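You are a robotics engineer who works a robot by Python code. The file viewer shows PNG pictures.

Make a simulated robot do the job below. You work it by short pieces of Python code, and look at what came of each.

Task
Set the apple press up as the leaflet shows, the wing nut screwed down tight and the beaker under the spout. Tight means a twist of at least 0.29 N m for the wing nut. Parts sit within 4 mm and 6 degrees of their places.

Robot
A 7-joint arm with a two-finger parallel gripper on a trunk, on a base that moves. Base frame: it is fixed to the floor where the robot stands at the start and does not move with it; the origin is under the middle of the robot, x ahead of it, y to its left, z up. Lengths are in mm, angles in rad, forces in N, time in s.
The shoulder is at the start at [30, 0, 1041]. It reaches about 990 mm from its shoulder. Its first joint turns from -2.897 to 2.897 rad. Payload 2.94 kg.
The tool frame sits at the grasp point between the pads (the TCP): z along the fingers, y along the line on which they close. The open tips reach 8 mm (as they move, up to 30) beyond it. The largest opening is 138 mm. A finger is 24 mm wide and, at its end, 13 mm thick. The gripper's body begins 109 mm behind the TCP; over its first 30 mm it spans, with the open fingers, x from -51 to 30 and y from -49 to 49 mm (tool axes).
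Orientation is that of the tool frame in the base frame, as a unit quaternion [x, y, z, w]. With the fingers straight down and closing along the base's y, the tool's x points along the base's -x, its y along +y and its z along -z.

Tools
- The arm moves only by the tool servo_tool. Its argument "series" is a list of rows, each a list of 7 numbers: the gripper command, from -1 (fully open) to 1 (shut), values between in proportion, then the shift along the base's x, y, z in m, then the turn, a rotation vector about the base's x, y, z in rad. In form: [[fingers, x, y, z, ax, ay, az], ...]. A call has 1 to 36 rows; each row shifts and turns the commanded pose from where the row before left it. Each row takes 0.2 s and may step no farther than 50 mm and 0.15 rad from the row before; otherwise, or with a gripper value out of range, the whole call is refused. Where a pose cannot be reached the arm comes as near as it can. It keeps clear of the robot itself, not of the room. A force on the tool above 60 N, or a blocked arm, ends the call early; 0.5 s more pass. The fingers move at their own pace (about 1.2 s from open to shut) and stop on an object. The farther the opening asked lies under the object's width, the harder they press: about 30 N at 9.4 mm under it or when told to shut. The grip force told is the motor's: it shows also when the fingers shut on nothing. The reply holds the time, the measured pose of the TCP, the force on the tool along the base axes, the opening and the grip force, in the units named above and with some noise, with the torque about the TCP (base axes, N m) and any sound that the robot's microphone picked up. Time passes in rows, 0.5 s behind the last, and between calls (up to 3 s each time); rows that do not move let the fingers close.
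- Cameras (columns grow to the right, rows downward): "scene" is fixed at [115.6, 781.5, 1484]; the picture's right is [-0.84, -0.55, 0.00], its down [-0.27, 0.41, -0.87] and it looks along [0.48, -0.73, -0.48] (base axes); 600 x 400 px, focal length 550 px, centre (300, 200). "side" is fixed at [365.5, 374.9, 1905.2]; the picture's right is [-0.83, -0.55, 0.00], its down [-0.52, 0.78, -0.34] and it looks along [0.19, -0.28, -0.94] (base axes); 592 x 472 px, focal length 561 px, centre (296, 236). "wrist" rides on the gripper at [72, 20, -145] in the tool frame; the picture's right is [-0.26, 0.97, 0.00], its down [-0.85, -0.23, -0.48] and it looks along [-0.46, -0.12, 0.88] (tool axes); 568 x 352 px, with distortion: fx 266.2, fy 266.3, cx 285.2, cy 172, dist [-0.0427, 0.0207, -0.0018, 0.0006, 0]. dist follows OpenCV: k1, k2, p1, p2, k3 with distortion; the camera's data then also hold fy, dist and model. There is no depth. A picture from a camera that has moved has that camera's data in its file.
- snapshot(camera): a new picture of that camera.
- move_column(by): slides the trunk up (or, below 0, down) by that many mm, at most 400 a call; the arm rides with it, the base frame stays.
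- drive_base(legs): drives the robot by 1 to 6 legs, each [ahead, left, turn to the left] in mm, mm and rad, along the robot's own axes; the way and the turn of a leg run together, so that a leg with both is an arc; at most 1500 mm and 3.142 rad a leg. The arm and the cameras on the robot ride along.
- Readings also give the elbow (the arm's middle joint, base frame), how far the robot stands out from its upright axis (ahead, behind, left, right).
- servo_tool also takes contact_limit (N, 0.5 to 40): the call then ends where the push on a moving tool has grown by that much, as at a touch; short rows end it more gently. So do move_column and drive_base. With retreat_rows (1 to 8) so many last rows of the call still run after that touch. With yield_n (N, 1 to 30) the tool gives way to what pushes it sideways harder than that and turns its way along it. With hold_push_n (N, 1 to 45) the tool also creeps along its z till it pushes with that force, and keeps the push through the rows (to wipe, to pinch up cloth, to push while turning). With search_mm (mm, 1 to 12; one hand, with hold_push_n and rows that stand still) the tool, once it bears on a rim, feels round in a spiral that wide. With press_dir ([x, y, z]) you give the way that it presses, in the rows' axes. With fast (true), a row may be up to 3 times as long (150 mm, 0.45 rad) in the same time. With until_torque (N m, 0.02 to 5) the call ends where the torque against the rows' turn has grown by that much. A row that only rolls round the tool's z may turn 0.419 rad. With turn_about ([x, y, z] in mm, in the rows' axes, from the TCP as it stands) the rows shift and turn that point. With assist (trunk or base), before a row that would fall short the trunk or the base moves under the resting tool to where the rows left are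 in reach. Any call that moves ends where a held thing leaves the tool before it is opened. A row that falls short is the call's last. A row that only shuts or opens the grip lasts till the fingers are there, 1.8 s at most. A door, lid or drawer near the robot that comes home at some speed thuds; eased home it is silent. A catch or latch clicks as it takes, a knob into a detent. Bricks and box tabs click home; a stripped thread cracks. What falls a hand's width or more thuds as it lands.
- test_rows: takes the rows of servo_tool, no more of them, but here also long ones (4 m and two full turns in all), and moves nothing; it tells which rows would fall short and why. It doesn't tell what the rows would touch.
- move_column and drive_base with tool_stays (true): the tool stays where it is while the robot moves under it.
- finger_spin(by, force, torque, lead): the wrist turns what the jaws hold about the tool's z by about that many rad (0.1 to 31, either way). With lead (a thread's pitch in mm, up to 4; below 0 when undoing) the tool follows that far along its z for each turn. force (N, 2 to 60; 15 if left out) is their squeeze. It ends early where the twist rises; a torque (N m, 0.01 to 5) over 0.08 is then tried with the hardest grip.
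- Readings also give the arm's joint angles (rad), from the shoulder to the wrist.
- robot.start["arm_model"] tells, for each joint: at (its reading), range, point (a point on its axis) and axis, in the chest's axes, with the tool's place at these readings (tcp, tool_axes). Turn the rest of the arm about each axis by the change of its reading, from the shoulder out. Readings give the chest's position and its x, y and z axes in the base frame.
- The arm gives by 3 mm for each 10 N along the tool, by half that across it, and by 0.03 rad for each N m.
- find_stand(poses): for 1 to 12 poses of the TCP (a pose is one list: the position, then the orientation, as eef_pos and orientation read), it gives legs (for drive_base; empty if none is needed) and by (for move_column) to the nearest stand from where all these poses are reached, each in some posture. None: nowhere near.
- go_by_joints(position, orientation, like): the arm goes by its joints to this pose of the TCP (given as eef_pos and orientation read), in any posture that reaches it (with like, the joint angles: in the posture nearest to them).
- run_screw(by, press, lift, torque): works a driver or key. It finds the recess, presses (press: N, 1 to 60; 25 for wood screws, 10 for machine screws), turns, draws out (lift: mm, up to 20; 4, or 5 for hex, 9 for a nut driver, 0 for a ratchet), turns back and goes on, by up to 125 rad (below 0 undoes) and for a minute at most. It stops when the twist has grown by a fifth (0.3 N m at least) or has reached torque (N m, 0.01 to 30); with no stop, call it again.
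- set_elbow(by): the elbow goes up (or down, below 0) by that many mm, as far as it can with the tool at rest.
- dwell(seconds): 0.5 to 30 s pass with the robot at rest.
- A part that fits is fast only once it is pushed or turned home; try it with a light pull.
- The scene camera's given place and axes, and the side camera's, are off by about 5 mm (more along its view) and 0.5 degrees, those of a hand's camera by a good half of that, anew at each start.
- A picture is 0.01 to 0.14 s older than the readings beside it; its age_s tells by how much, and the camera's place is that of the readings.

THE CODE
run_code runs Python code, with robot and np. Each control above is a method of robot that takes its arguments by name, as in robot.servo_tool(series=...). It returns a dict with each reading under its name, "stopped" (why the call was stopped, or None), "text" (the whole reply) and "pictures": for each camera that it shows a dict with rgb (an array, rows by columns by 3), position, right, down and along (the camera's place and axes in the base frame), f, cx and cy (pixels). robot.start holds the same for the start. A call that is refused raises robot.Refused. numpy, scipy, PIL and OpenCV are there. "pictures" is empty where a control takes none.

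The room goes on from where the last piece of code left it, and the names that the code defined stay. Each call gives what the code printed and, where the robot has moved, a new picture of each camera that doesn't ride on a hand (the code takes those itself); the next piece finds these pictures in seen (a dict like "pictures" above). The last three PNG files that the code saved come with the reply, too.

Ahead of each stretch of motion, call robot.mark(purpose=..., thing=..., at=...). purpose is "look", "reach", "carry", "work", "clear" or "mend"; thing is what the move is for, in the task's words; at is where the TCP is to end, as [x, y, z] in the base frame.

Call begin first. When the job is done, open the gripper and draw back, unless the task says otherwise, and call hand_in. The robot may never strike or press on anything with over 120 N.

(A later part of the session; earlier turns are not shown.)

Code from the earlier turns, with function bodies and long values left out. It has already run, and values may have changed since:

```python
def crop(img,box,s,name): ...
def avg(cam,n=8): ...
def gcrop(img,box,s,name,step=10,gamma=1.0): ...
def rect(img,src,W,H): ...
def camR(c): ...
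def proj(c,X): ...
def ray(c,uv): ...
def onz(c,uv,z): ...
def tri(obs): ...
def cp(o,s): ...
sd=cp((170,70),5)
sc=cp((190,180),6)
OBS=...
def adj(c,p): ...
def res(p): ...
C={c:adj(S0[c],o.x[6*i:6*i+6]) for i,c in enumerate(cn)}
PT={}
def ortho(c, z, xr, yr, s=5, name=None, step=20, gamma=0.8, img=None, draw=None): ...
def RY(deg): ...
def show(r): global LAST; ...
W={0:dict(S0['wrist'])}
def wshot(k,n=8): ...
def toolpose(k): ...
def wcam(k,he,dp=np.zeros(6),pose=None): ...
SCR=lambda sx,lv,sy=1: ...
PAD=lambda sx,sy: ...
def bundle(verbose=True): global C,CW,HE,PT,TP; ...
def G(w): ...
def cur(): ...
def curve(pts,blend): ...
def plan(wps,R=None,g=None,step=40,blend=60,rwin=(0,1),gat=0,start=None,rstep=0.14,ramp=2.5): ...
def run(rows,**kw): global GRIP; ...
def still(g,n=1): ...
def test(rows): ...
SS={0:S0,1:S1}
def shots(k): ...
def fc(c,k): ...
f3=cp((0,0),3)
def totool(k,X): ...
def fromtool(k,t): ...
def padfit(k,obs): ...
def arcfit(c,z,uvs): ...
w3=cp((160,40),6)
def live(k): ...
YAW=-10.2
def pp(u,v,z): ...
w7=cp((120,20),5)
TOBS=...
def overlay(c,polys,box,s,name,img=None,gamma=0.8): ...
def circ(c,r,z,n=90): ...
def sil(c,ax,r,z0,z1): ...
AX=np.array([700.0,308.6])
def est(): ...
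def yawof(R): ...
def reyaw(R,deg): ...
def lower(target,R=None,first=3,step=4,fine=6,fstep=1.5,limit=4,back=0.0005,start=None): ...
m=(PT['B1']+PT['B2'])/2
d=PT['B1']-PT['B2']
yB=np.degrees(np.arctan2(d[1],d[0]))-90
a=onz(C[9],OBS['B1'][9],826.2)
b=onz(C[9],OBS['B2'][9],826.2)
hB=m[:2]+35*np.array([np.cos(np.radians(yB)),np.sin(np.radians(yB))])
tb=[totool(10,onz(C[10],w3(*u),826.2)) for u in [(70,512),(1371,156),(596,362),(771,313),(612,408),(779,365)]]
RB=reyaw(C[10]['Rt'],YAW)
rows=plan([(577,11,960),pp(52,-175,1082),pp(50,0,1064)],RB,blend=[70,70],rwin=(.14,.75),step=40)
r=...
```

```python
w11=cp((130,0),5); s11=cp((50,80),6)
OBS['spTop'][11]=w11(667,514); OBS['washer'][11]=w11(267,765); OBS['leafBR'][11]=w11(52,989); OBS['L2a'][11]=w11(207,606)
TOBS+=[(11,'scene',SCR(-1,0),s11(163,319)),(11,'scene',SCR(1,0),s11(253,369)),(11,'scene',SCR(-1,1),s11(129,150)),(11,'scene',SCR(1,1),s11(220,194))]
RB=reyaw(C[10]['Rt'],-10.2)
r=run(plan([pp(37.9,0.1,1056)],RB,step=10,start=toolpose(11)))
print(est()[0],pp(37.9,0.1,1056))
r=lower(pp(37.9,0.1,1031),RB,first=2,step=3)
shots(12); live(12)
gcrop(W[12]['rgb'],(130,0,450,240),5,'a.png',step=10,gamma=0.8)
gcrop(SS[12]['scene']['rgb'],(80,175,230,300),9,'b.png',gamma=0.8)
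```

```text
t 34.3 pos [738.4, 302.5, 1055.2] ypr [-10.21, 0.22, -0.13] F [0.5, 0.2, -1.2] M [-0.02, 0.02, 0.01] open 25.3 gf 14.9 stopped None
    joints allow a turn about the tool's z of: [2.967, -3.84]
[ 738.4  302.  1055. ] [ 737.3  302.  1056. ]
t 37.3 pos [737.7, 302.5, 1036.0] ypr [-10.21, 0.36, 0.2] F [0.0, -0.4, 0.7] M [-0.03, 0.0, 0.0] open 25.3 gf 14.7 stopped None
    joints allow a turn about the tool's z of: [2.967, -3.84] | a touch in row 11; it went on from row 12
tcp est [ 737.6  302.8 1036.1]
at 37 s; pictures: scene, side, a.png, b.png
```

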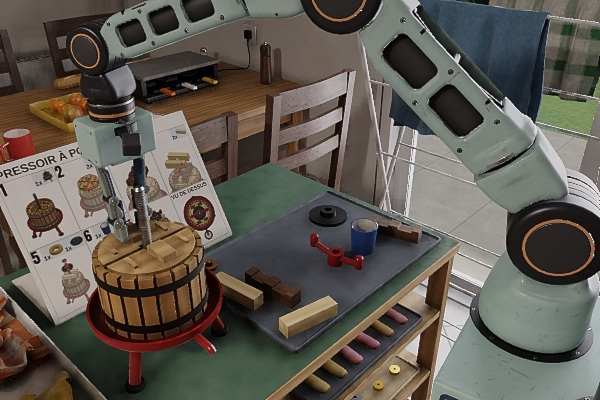

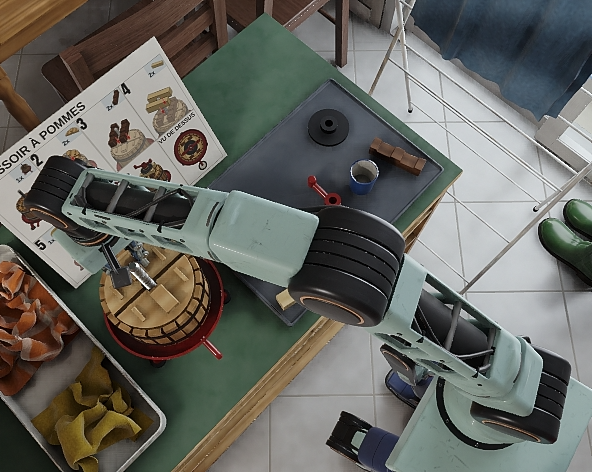

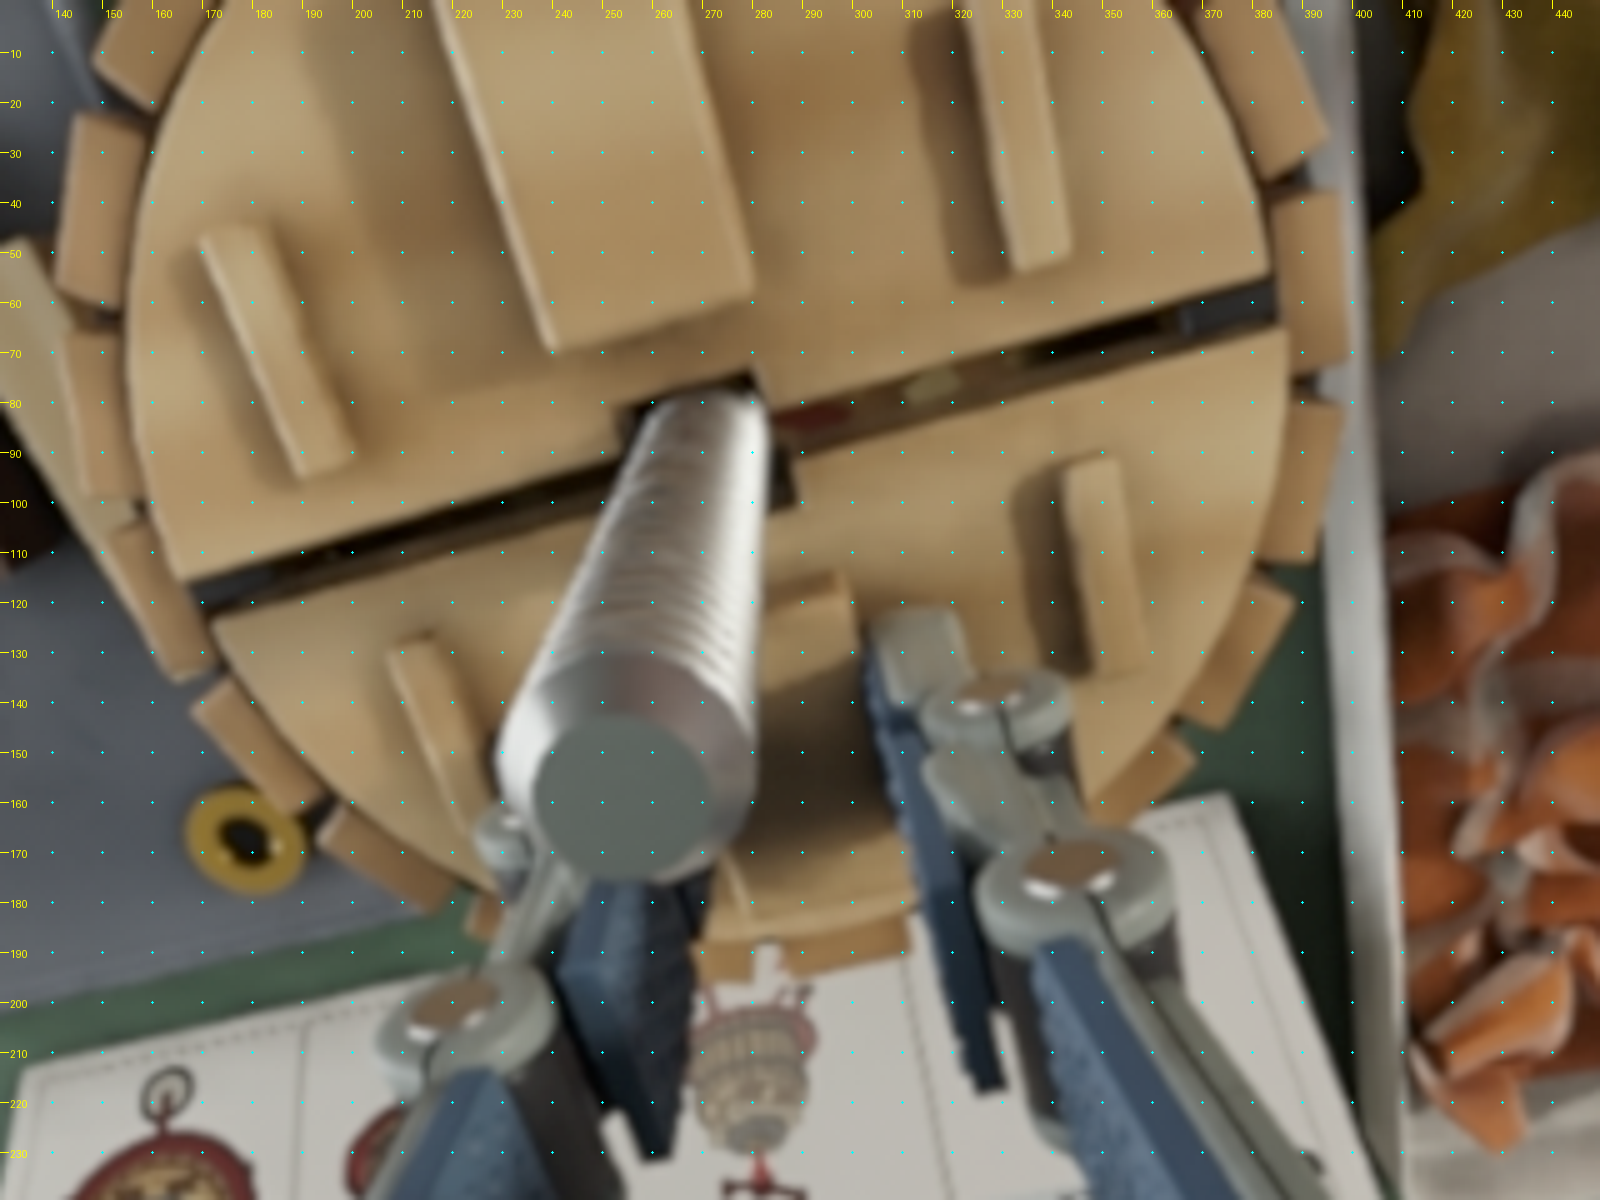

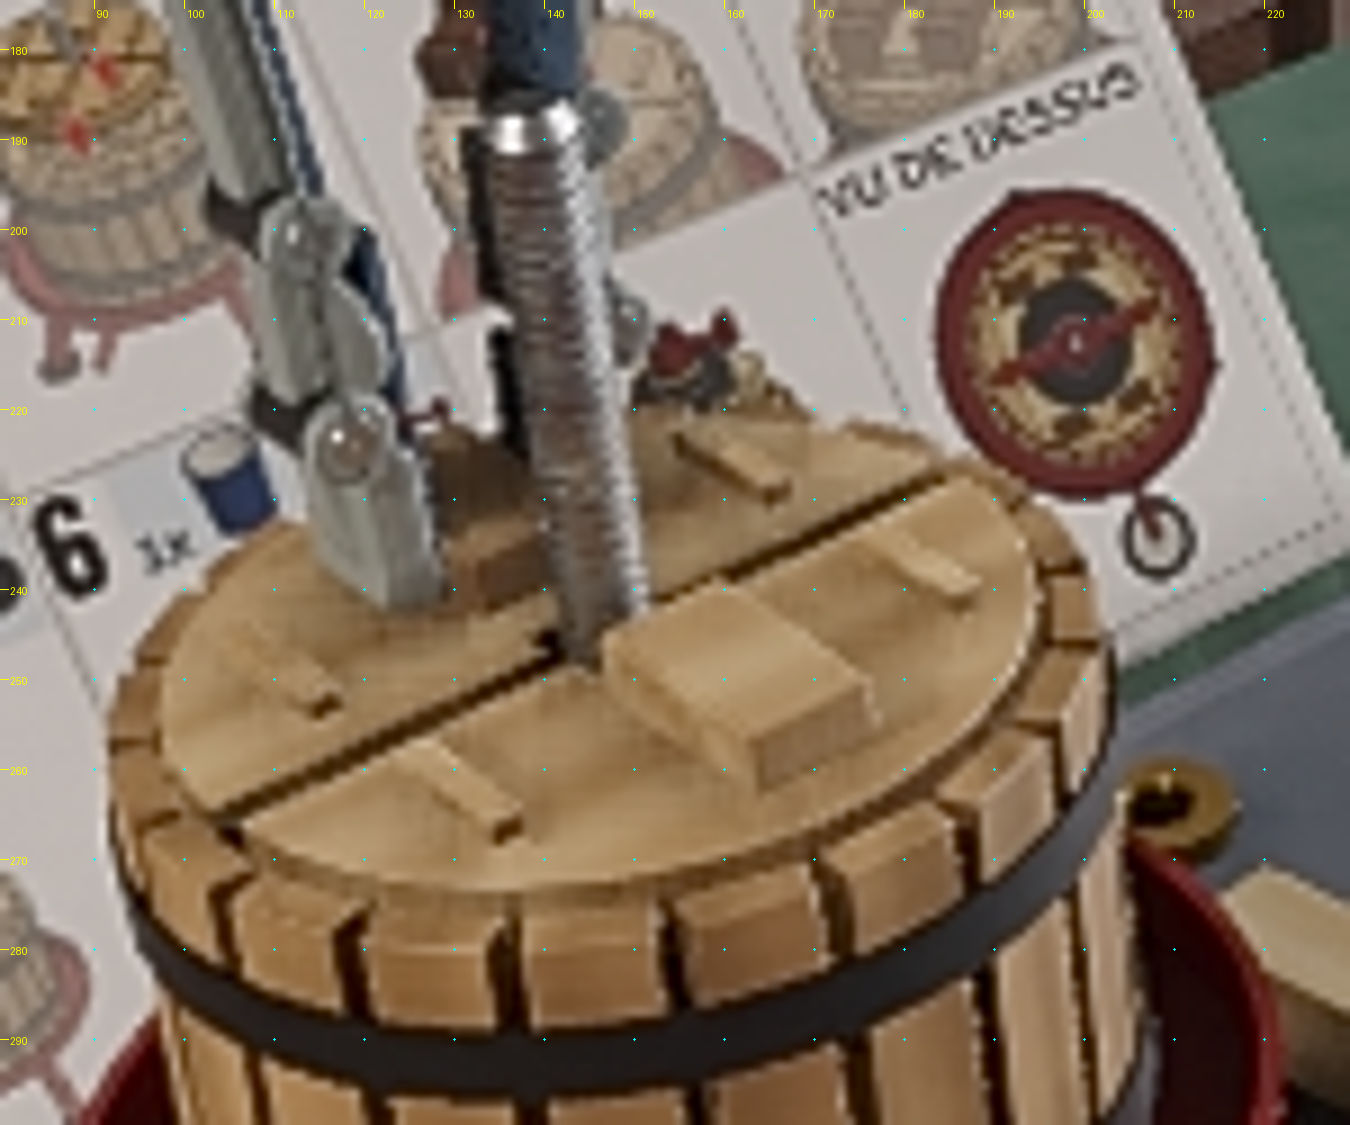

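```python
OBS['spTop'][12]=w11(622,797); OBS['washer'][12]=w11(245,841); OBS['leafBR'][12]=w11(22,1068)
s12=cp((80,175),9)
OBS['pA1']={11:w11(583,238),12:w11(549,355),'scene':s12(722,575)}
OBS['pA2']={11:w11(766,175),12:w11(757,290),'scene':s12(602,632)}
OBS['pA3']={11:w11(1222,166),12:w11(1269,272),'scene':s12(242,826)}
OBS['pA4']={11:w11(243,454),12:w11(179,582),'scene':s12(958,476)}
OBS['pR1']={11:w11(997,162),12:w11(1016,273)}
OBS['pR2']={11:w11(355,355),12:w11(300,483)}
bundle(['p','sp','wash','lug'])
def inp(X):
    a=np.radians(YAW); d=np.array(X)[:2]-AX; return np.array([d[0]*np.cos(a)+d[1]*np.sin(a),-d[0]*np.sin(a)+d[1]*np.cos(a),X[2]])
for k in PT:
    if k[0]=='p' or k[:2]=='sp': print(k,inp(PT[k]))
for u,z in [((1016,273),1009),((1074,256),1009),((300,483),1009),((345,470),1009),((1066,470),1009),((1117,455),1009),((387,657),1009),((425,645),1009),((1288,330),1005),((212,627),1005)]: print(inp(onz(C[12],w11(*u),z)))
def rectp(c,yaw,L,Wd,z):
    a=np.radians(yaw); e=np.array([np.cos(a),np.sin(a)]); n=np.array([-e[1],e[0]])
    return np.array([[*(np.array(c[:2])+i*L/2*e+j*Wd/2*n),z] for i,j in [(1,1),(1,-1),(-1,-1),(-1,1),(1,1)]])
D1=np.mean([PT['D1'+k] for k in 'abcd'],0); print(D1)
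ortho(C['side'],840,(530,730),(60,180),7,'a.png',draw=[rectp(D1,-6.9,120,27,840)])
ortho(C['side'],840,(420,580),(-270,-170),7,'b.png',draw=[rectp((500.6,-221.3),4.5,120,27,840)])
```

```text
scene [-2.3  6.7  1.6] [-0.03, 0.14, -0.79] [1.4 1.1 1.8]
side [-0.7  0.2 -0.9] [-0.12, -0.1, -0.02] [1.1 1.3 1.6]
wrist [-2.  -1.9  1.2] [0.21, -0.03, -0.16] [0.4 0.3 1.3]
tool [ 21.   47.7 123.2 165.3  11.9  69.4   7.5]
{0: [0.1, -0.4, -0.1], 1: [0.4, 0.3, -0.2], 2: [-0.2, -0.6, -0.0], 3: [0.1, -0.0, 0.2], 6: [0.3, 0.1, 0.2], 7: [-0.7, 0.7, 0.4], 9: [-0.1, 0.2, 0.2], 11: [-0.1, -0.2, -0.5], 12: [0.1, -0.2, -0.1]}
washer [771.2 102.6 816.4] [0.5 0.5 1.6] [ 0.3  0.2 -0.6  0.7 -0.  -0.2 -0.1  0.2  0.1  0.3 -0.1 -0.1 -0.5  0. ]
spTop [ 699.6  308.9 1108.1] [0.5 0.4 1.5] [ 0.7 -0.1 -0.  -0.4  0.2 -0.2  0.1  0.  -0.1  0. ]
spBase [699.8 308.9 987.5] [1.  0.8 1.8] [-0.  0.  0.  0.]
lug1 [ 687.1  240.3 1000.9] [0.9 0.8 1.8] [-0.1  0.   0.1  0. ]
lug2 [ 711.6  376.8 1001.6] [1.  0.7 1.8] [-0.1  0.   0.1  0. ]
spout [557.4 335.5 876.6] [0.9 0.8 1.9] [ 0.2 -0.  -0.2 -0. ]
pA1 [ 680.   299.7 1019. ] [0.4 0.4 1.6] [-0.2 -0.3  0.2  0.3 -0.   0.1]
pA2 [ 683.8  324.2 1019.7] [0.4 0.4 1.6] [-0.   0.  -0.1 -0.  -0.2  0. ]
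pA3 [ 709.5  381.1 1004.2] [0.5 0.5 1.6] [ 0.2  0.  -0.1 -0.   0.2  0. ]
pA4 [ 684.   237.7 1005.7] [0.4 0.6 1.7] [-0.1  0.1  0.2 -0.1  0.2 -0.2]
pR1 [ 695.1  351.7 1014.8] [0.8 0.8 6. ] [-0.1  0.   0.1 -0. ]
pR2 [ 679.6  264.1 1015.9] [0.4 1.6 4.5] [ 0.2  0.1 -0.1 -0.1]
[ 0.2  0.1 -0.1  0.1  0.   0.  -0.2  0.1 -0.1 -0.1  0.  -0.2  0.   0.1  0.2  0.2 -0.1 -0.  -0.1 -0.3  0.1  0.1  0.2  0.   0.  -0.2 -0.1 -0.1 -0.1 -0.2 -0.6
  0.5 -0.  -0.1 -0.1 -0.   0.1 -0.2 -0.2  0.   0.2  0.1 -0.2  0.2  0.1 -0.1  0.2 -0.1  0.2 -0.   0.1 -0.1 -0.1  0.1  0.1  0.3 -0.   0.1 -0.1 -0.1 -0.3 -0.2
  0.1  0.2  0.   0.5  0.1  0.1  0.1  0.2  0.1 -0.   0.1  0.   0.1  0.  -0.1  0.  -0.1 -0.4 -0.2 -0.  -0.  -0.2]
spTop [  -0.4    0.3 1108.1]
spBase [ -0.3   0.2 987.5]
spout [-145.1    1.3  876.6]
pA1 [ -18.1  -12.3 1019. ]
pA2 [ -18.7   12.5 1019.7]
pA3 [  -3.5   73.  1004.2]
pA4 [  -3.2  -72.6 1005.7]
pR1 [ -12.4   41.6 1014.8]
pR2 [ -12.2  -47.4 1015.9]
[ -11.8   42.3 1009. ]
[ -11.9   49.3 1009. ]
[ -11.3  -50.1 1009. ]
[ -11.3  -43.9 1009. ]
[  12.6   44.3 1009. ]
[  12.4   50.8 1009. ]
[  13.2  -48.4 1009. ]
[  13.   -42.8 1009. ]
[   3.7   74.4 1005. ]
[   3.9  -71.6 1005. ]
[612.2  99.8 838.3]
at 37 s; pictures: a.png, b.png
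```

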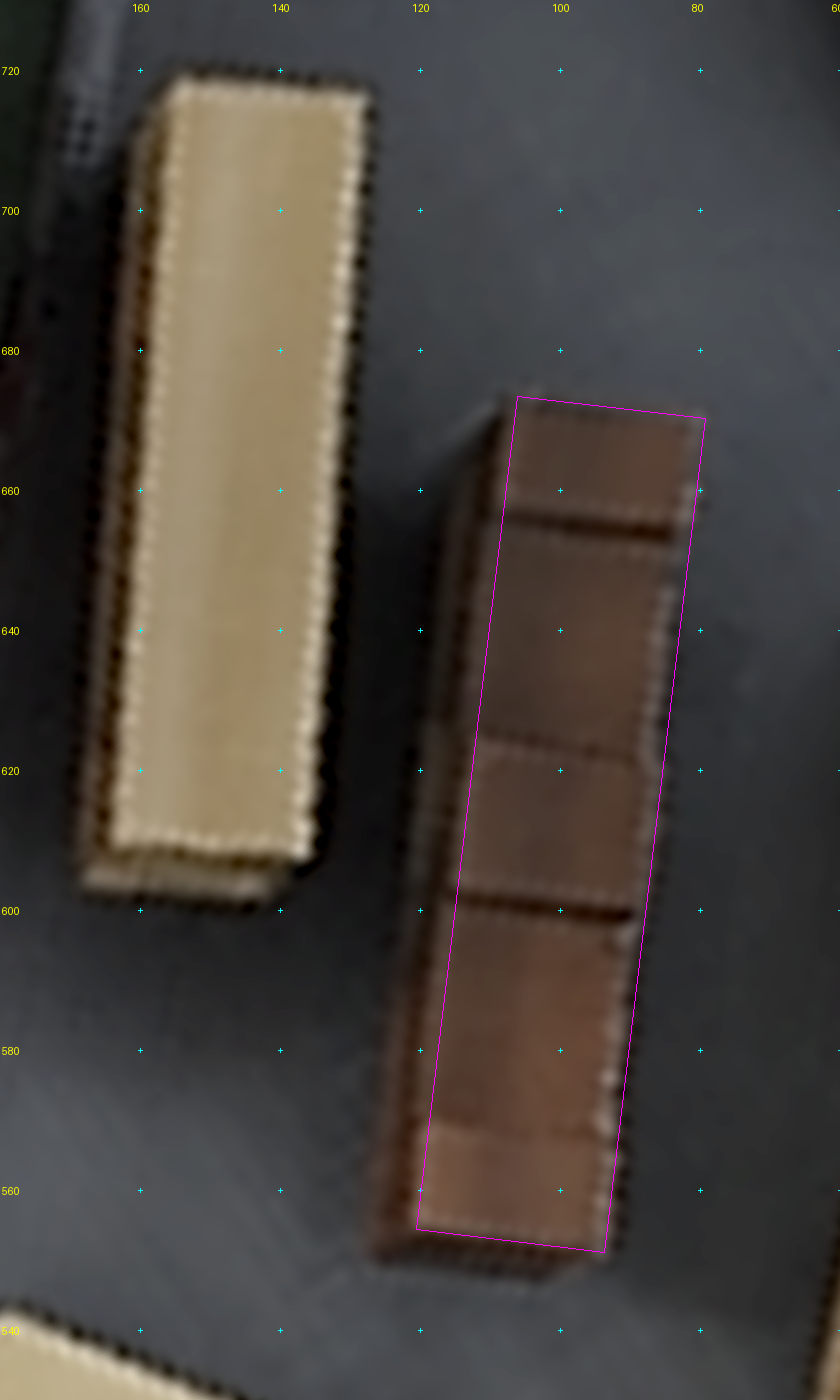

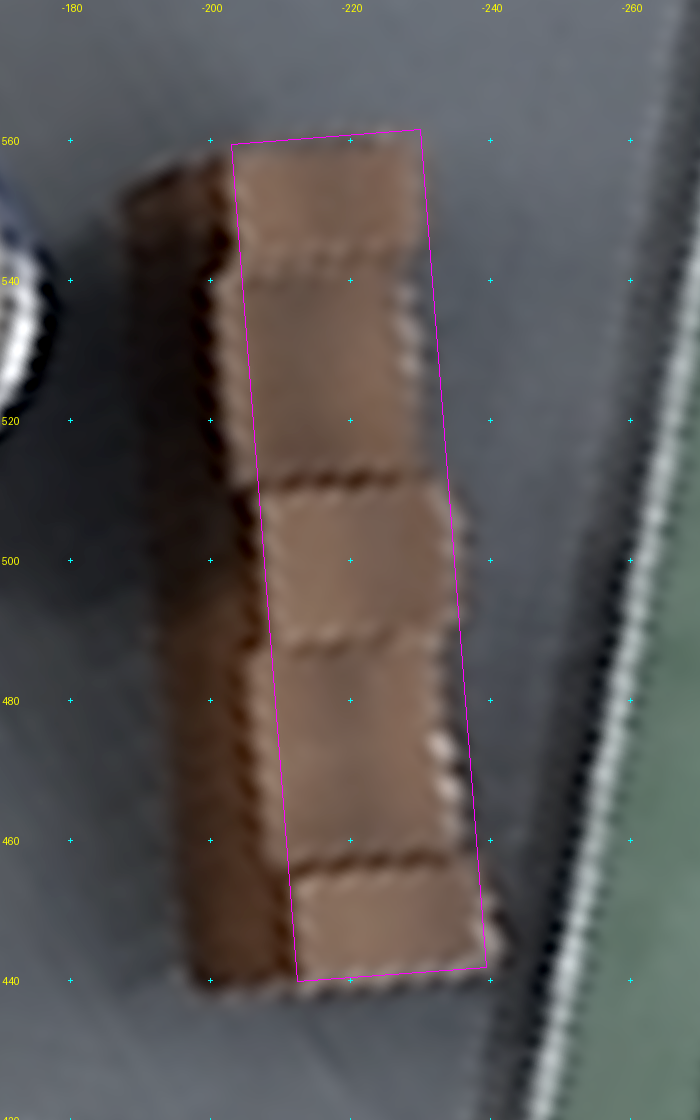

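```python
AX=np.array([699.7,308.9])
def along(c,yaw,d): return np.array(c[:2])+d*np.array([np.cos(np.radians(yaw)),np.sin(np.radians(yaw))])
g1=along(D1,-6.9,-35)
robot.mark(purpose='clear',thing='second half plate',at=[float(x) for x in pp(39,0,1080)])
r=run(still(G(42)))
robot.mark(purpose='reach',thing='first dark notched block',at=[float(g1[0]),float(g1[1]),856])
rows=plan([pp(40,0,1090),pp(25,-125,1090),(*g1,975),(*g1,888)],RY(-6.9),G(44),blend=[35,60,55],step=40,gat=.3)
if 'every row' in test(rows):
    r=run(rows); shots(13); live(13)
    overlay(C[13],[rectp(D1,-6.9,120,27,840)],(120,20,480,290),5,'a.png')
```

```text
t 38.1 pos [737.5, 302.7, 1036.0] ypr [-10.21, 0.36, 0.2] F [-0.3, -0.7, 0.1] M [0.01, 0.0, -0.04] open 41.7 gf 0.1 stopped None
    mean force: [0.32, -0.07, 0.22] | joints allow a turn about the tool's z of: [2.967, -3.84]
13 rows: every row is in reach
t 41.2 pos [577.7, 106.4, 889.3] ypr [-6.77, 0.01, 0.11] F [0.9, -0.1, -0.1] M [0.01, 0.03, 0.02] open 44.4 gf 0.1 stopped None
    joints allow a turn about the tool's z of: [4.014, -3.84]
tcp est [577.1 106.6 889.2]
at 41 s; pictures: scene, side, a.png
```

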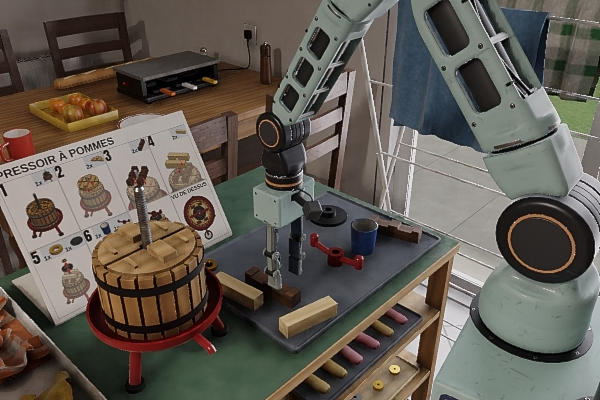

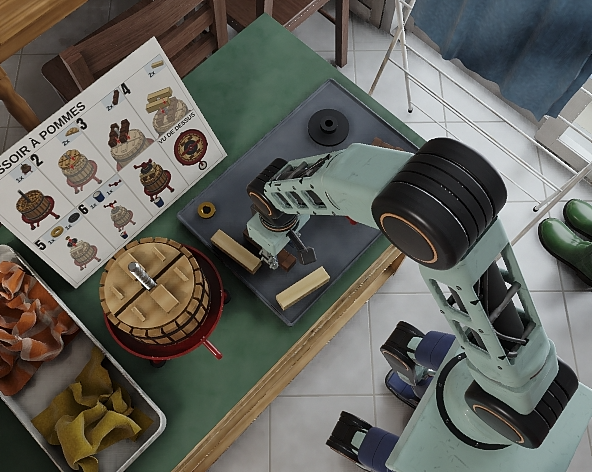

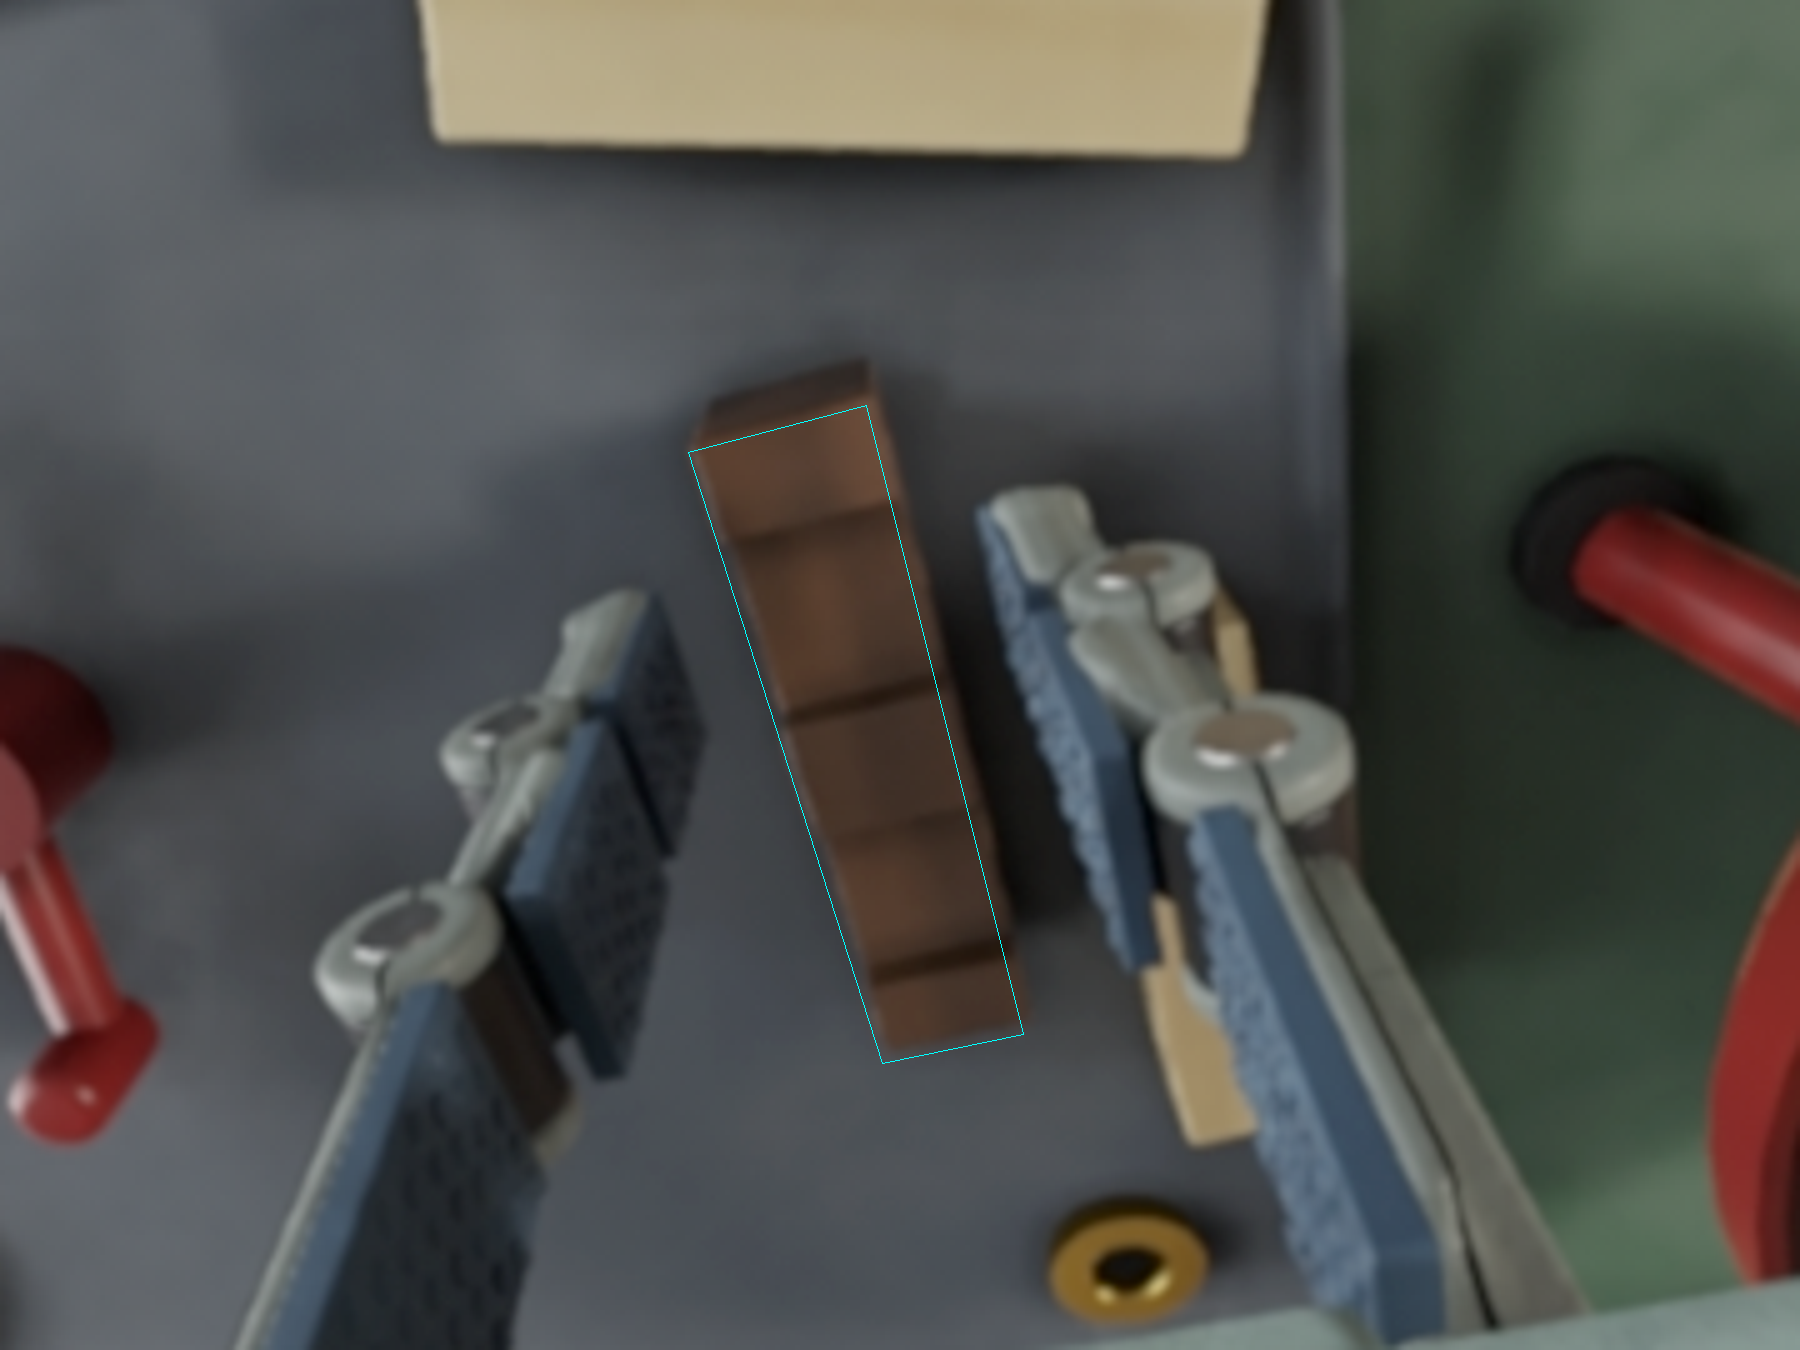

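```python
for k,uv in dict(D1b=(690,447),D1c=(877,393),D1a=(887,1053),D1d=(1027,1026),L1a=(436,143),L1d=(1245,159),washer=(1129,1268)).items(): OBS[k][13]=w7(*uv)
OBS['D1bot']={13:w7(867,358),'scene':sc(613,772),'side':sd(588,1009)}
OBS['L1bot']={7:w7(219,100),'scene':sc(587,952),'side':sd(568,1203)}
OBS['L2bot']={7:w7(324,444),'scene':sc(386,784),'side':sd(417,1023)}
bundle(['D1','L','wash','sp'])
D1=np.mean([PT['D1'+k] for k in 'abcd'],0); d=PT['D1a']+PT['D1d']-PT['D1b']-PT['D1c']; yD1=np.degrees(np.arctan2(d[1],d[0])); print(D1,yD1,np.linalg.norm(d)/2)
```

```text
scene [-2.1  6.8  1.7] [-0.02, 0.14, -0.8] [1.4 1.1 1.7]
side [-0.6  0.1 -0.6] [-0.1, -0.08, -0.02] [1.1 1.3 1.6]
wrist [-2.  -2.   1.2] [0.17, -0.02, -0.16] [0.4 0.3 1.3]
tool [ 21.   47.7 123.2 165.3  11.9  69.4   7.5]
{0: [0.0, -0.3, -0.2], 1: [0.4, 0.4, -0.2], 2: [-0.4, -0.4, -0.0], 3: [0.1, -0.0, 0.1], 6: [0.3, 0.1, 0.2], 7: [-0.8, 0.9, 0.5], 9: [-0.2, 0.3, 0.0], 11: [-0.1, -0.1, -0.5], 12: [0.1, -0.0, -0.1], 13: [0.4, -0.9, 0.2]}
washer [771.1 103.1 816.2] [0.5 0.5 1.5] [ 0.2  0.3 -0.7  0.8 -0.  -0.2 -0.   0.2  0.1  0.2  0.  -0.1 -0.4 -0.  -0.3  0.2]
L1a [500.5  77.6 835.4] [0.4 0.4 1.5] [ 0.1 -0.3 -0.4 -0.4  0.1 -0.6  0.2 -0.2 -0.1 -0.2]
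L1b [474.7  88.3 835.1] [0.5 0.5 1.5] [ 0.2  0.1  0.3 -0.  -0.4  0.4 -0.1 -0.3]
L1c [517.9 190.2 834.8] [0.5 0.5 1.6] [ 0.   0.1 -0.2  1.   0.   0.4  0.1  0.4 -0.8 -0.2]
L1d [543.6 179.3 835.7] [0.4 0.4 1.5] [-0.2 -0.1 -0.3  0.1  0.2 -0.1 -0.2 -0.6 -0.2 -0.4 -0.   0.4]
L2a [717.8 127.6 835.8] [0.5 0.5 1.5] [-0.2 -0.1 -0.3 -0.4  0.  -0.3 -0.2 -0.3  0.4 -0.  -0.1  0.3]
L2b [607.6 135.2 834.6] [0.6 0.6 1.7] [ 0.4  0.1  0.8 -0.1  0.2  0.3  0.4  0.1]
L2c [609.3 163.4 838.3] [0.7 0.6 1.7] [ 0.   0.3  0.2 -0.  -0.   0.3]
D1a [670.4  79.4 837.7] [1.  0.7 1.8] [ 0.2 -0.1 -0.1 -0.1  0.  -0.1]
D1b [551.4  93.  837. ] [0.4 0.4 1.5] [ 0.1 -0.2  0.4  0.2  0.8  1.1  0.   0.4  0.3 -0.1]
D1c [553.4 121.5 840.2] [0.5 0.5 1.7] [-0.1  0.2 -0.   0.   0.2  0.5 -0.2 -0.1]
D1d [673.4 106.1 838.7] [0.9 0.6 1.8] [ 0.1  0.  -0.   0.1  0.   0.1]
spTop [ 699.6  309.  1108.1] [0.5 0.4 1.4] [ 0.7 -0.2  0.  -0.4  0.2 -0.2  0.1  0.  -0.   0. ]
spBase [699.6 309.1 987.7] [1.  0.8 1.8] [-0.  0.  0.  0.]
spout [557.2 335.8 876.8] [0.9 0.8 1.9] [ 0.2 -0.  -0.2 -0. ]
L2d [719.3 154.4 836.7] [0.6 0.7 1.7] [-0.3 -0.1 -0.2 -0.   0.  -0.1]
L2abot [716.6 125.9 810.2] [0.9 1.3 3. ] [ 0.2  0.2 -0.1 -0.1]
D1bot [554.5 120.4 809.6] [0.5 0.5 1.8] [-0.1  0.1 -0.3 -0.1  0.4  0.6]
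L1bot [517.6 190.7 808.9] [0.6 0.8 1.8] [-0.2  0.2 -0.2  0.1  0.2  0.3]
L2bot [610.1 162.5 809.9] [0.7 0.9 2.1] [ 0.5 -0.1  0.2 -0.3  0.2 -0.1]
[ 0.2  0.1 -0.1  0.1  0.   0.  -0.2  0.1 -0.1 -0.2  0.  -0.2  0.   0.1  0.2  0.2 -0.1  0.  -0.1 -0.3  0.1  0.1  0.2 -0.   0.1 -0.3 -0.1 -0.1 -0.2 -0.2 -0.6
  0.4 -0.  -0.1 -0.1 -0.   0.1 -0.2 -0.1 -0.   0.2  0.1 -0.2  0.2  0.1 -0.   0.2 -0.1  0.2 -0.   0.1 -0.1 -0.1  0.1  0.1  0.3 -0.   0.  -0.1 -0.1 -0.3 -0.2
  0.1  0.2  0.   0.5  0.1  0.1  0.1  0.2  0.1 -0.   0.1  0.   0.1  0.  -0.1  0.  -0.1 -0.4 -0.2 -0.  -0.  -0.1]
[612.2 100.  838.4] -6.8937289358595 120.37026730891121
at 41 s; pictures: none, as the robot has not moved
```

```python
AX=np.array([699.6,309.0])
g1=along(D1,yD1,-35)
r=run(plan([(*g1,855.5)],RY(yD1),step=15,start=(C[13]['tcp'],C[13]['Rt'])))
if abs(r['eef_pos'][2]-855.5)<1.6 and abs(r['force'][2])<4:
    r=run(still(G(31))+still(G(19)))
shots(14); live(14)
overlay(C[14],[rectp(D1,yD1,120,28,839.3)],(160,60,420,290),6,'a.png')
```

```text
t 42.4 pos [576.9, 104.0, 854.3] ypr [-6.88, 0.12, 0.11] F [0.6, -0.5, 0.1] M [-0.02, 0.0, -0.01] open 44.4 gf 0.1 stopped None
    joints allow a turn about the tool's z of: [4.014, -3.84]
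t 43.4 pos [577.1, 103.8, 854.1] ypr [-6.88, 0.12, 0.11] F [-0.7, 0.4, -0.6] M [-0.01, 0.02, -0.02] open 28.4 gf 26.1 stopped None
    mean force: [-0.06, 0.06, -0.08] | joints allow a turn about the tool's z of: [4.014, -3.84]
tcp est [577.3 104.1 855. ]
at 43 s; pictures: scene, side, a.png
```

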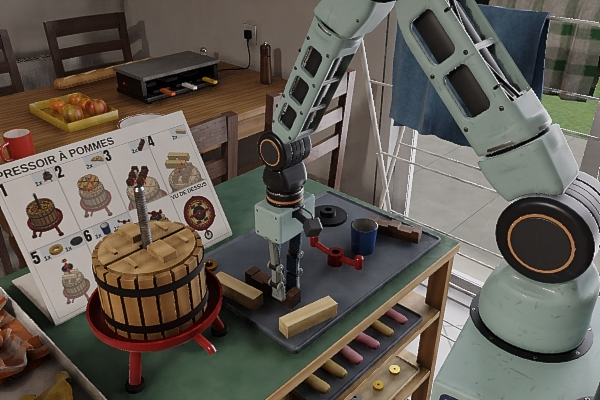

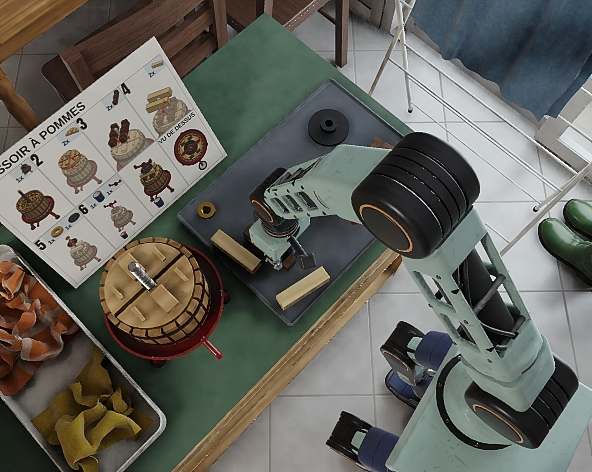

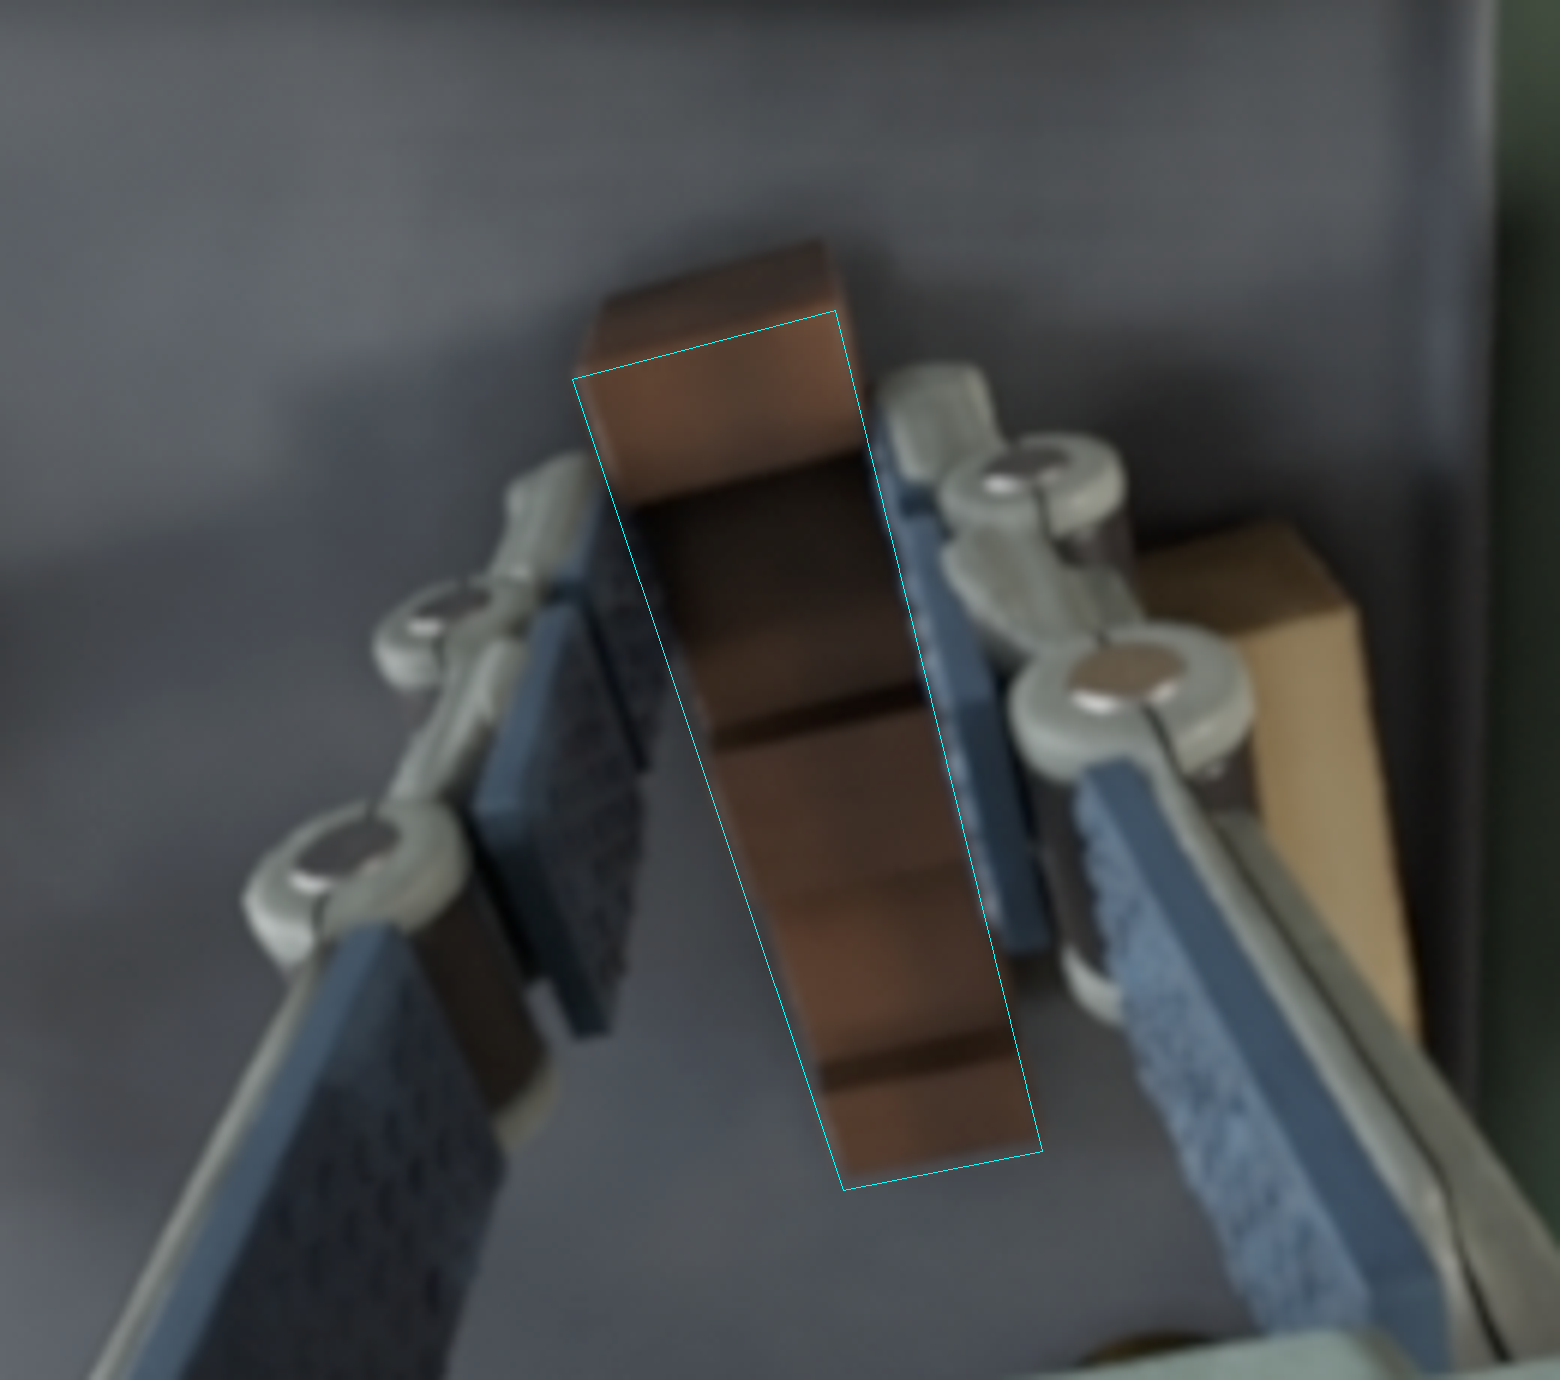

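```python
robot.mark(purpose='carry',thing='first dark notched block',at=[float(x) for x in pp(-34.2,-27.7,1050)])
RD=reyaw(C[14]['Rt'],YAW)
rows=plan([(579,106,975),pp(-36,-120,1090),pp(-34.2,-28.5,1072)],RD,blend=[70,55],step=40)
def heldrect(k,cx,L,Wd,tz,cy=0):
    return np.array([fromtool(k,[cx+i*L/2,cy+j*Wd/2,tz]) for i,j in [(1,1),(1,-1),(-1,-1),(-1,1),(1,1)]])
if 'every row' in test(rows):
    r=run(rows); shots(15); live(15); print(inp(C[15]['tcp']))
    overlay(C[15],[heldrect(15,-34.2,120,28,16),rectp(pp(-40,0,0),YAW,44,25,1019),rectp(pp(40,.7,0),YAW,44,25,1019),circ(AX,5,1108)],(160,60,440,310),6,'a.png')
    gcrop(SS[15]['scene']['rgb'],(80,175,230,300),9,'b.png',gamma=0.8)
```

```text
12 rows: every row is in reach
t 46.2 pos [661.3, 286.9, 1074.1] ypr [-10.1, -0.12, -0.1] F [0.2, 0.5, -1.2] M [0.0, 0.01, -0.01] open 28.4 gf 25.9 stopped None
    joints allow a turn about the tool's z of: [2.793, -4.189]
tcp est [ 661.4  286.6 1073.9]
[ -33.7  -28.8 1073.9]
at 46 s; pictures: scene, side, a.png, b.png
```

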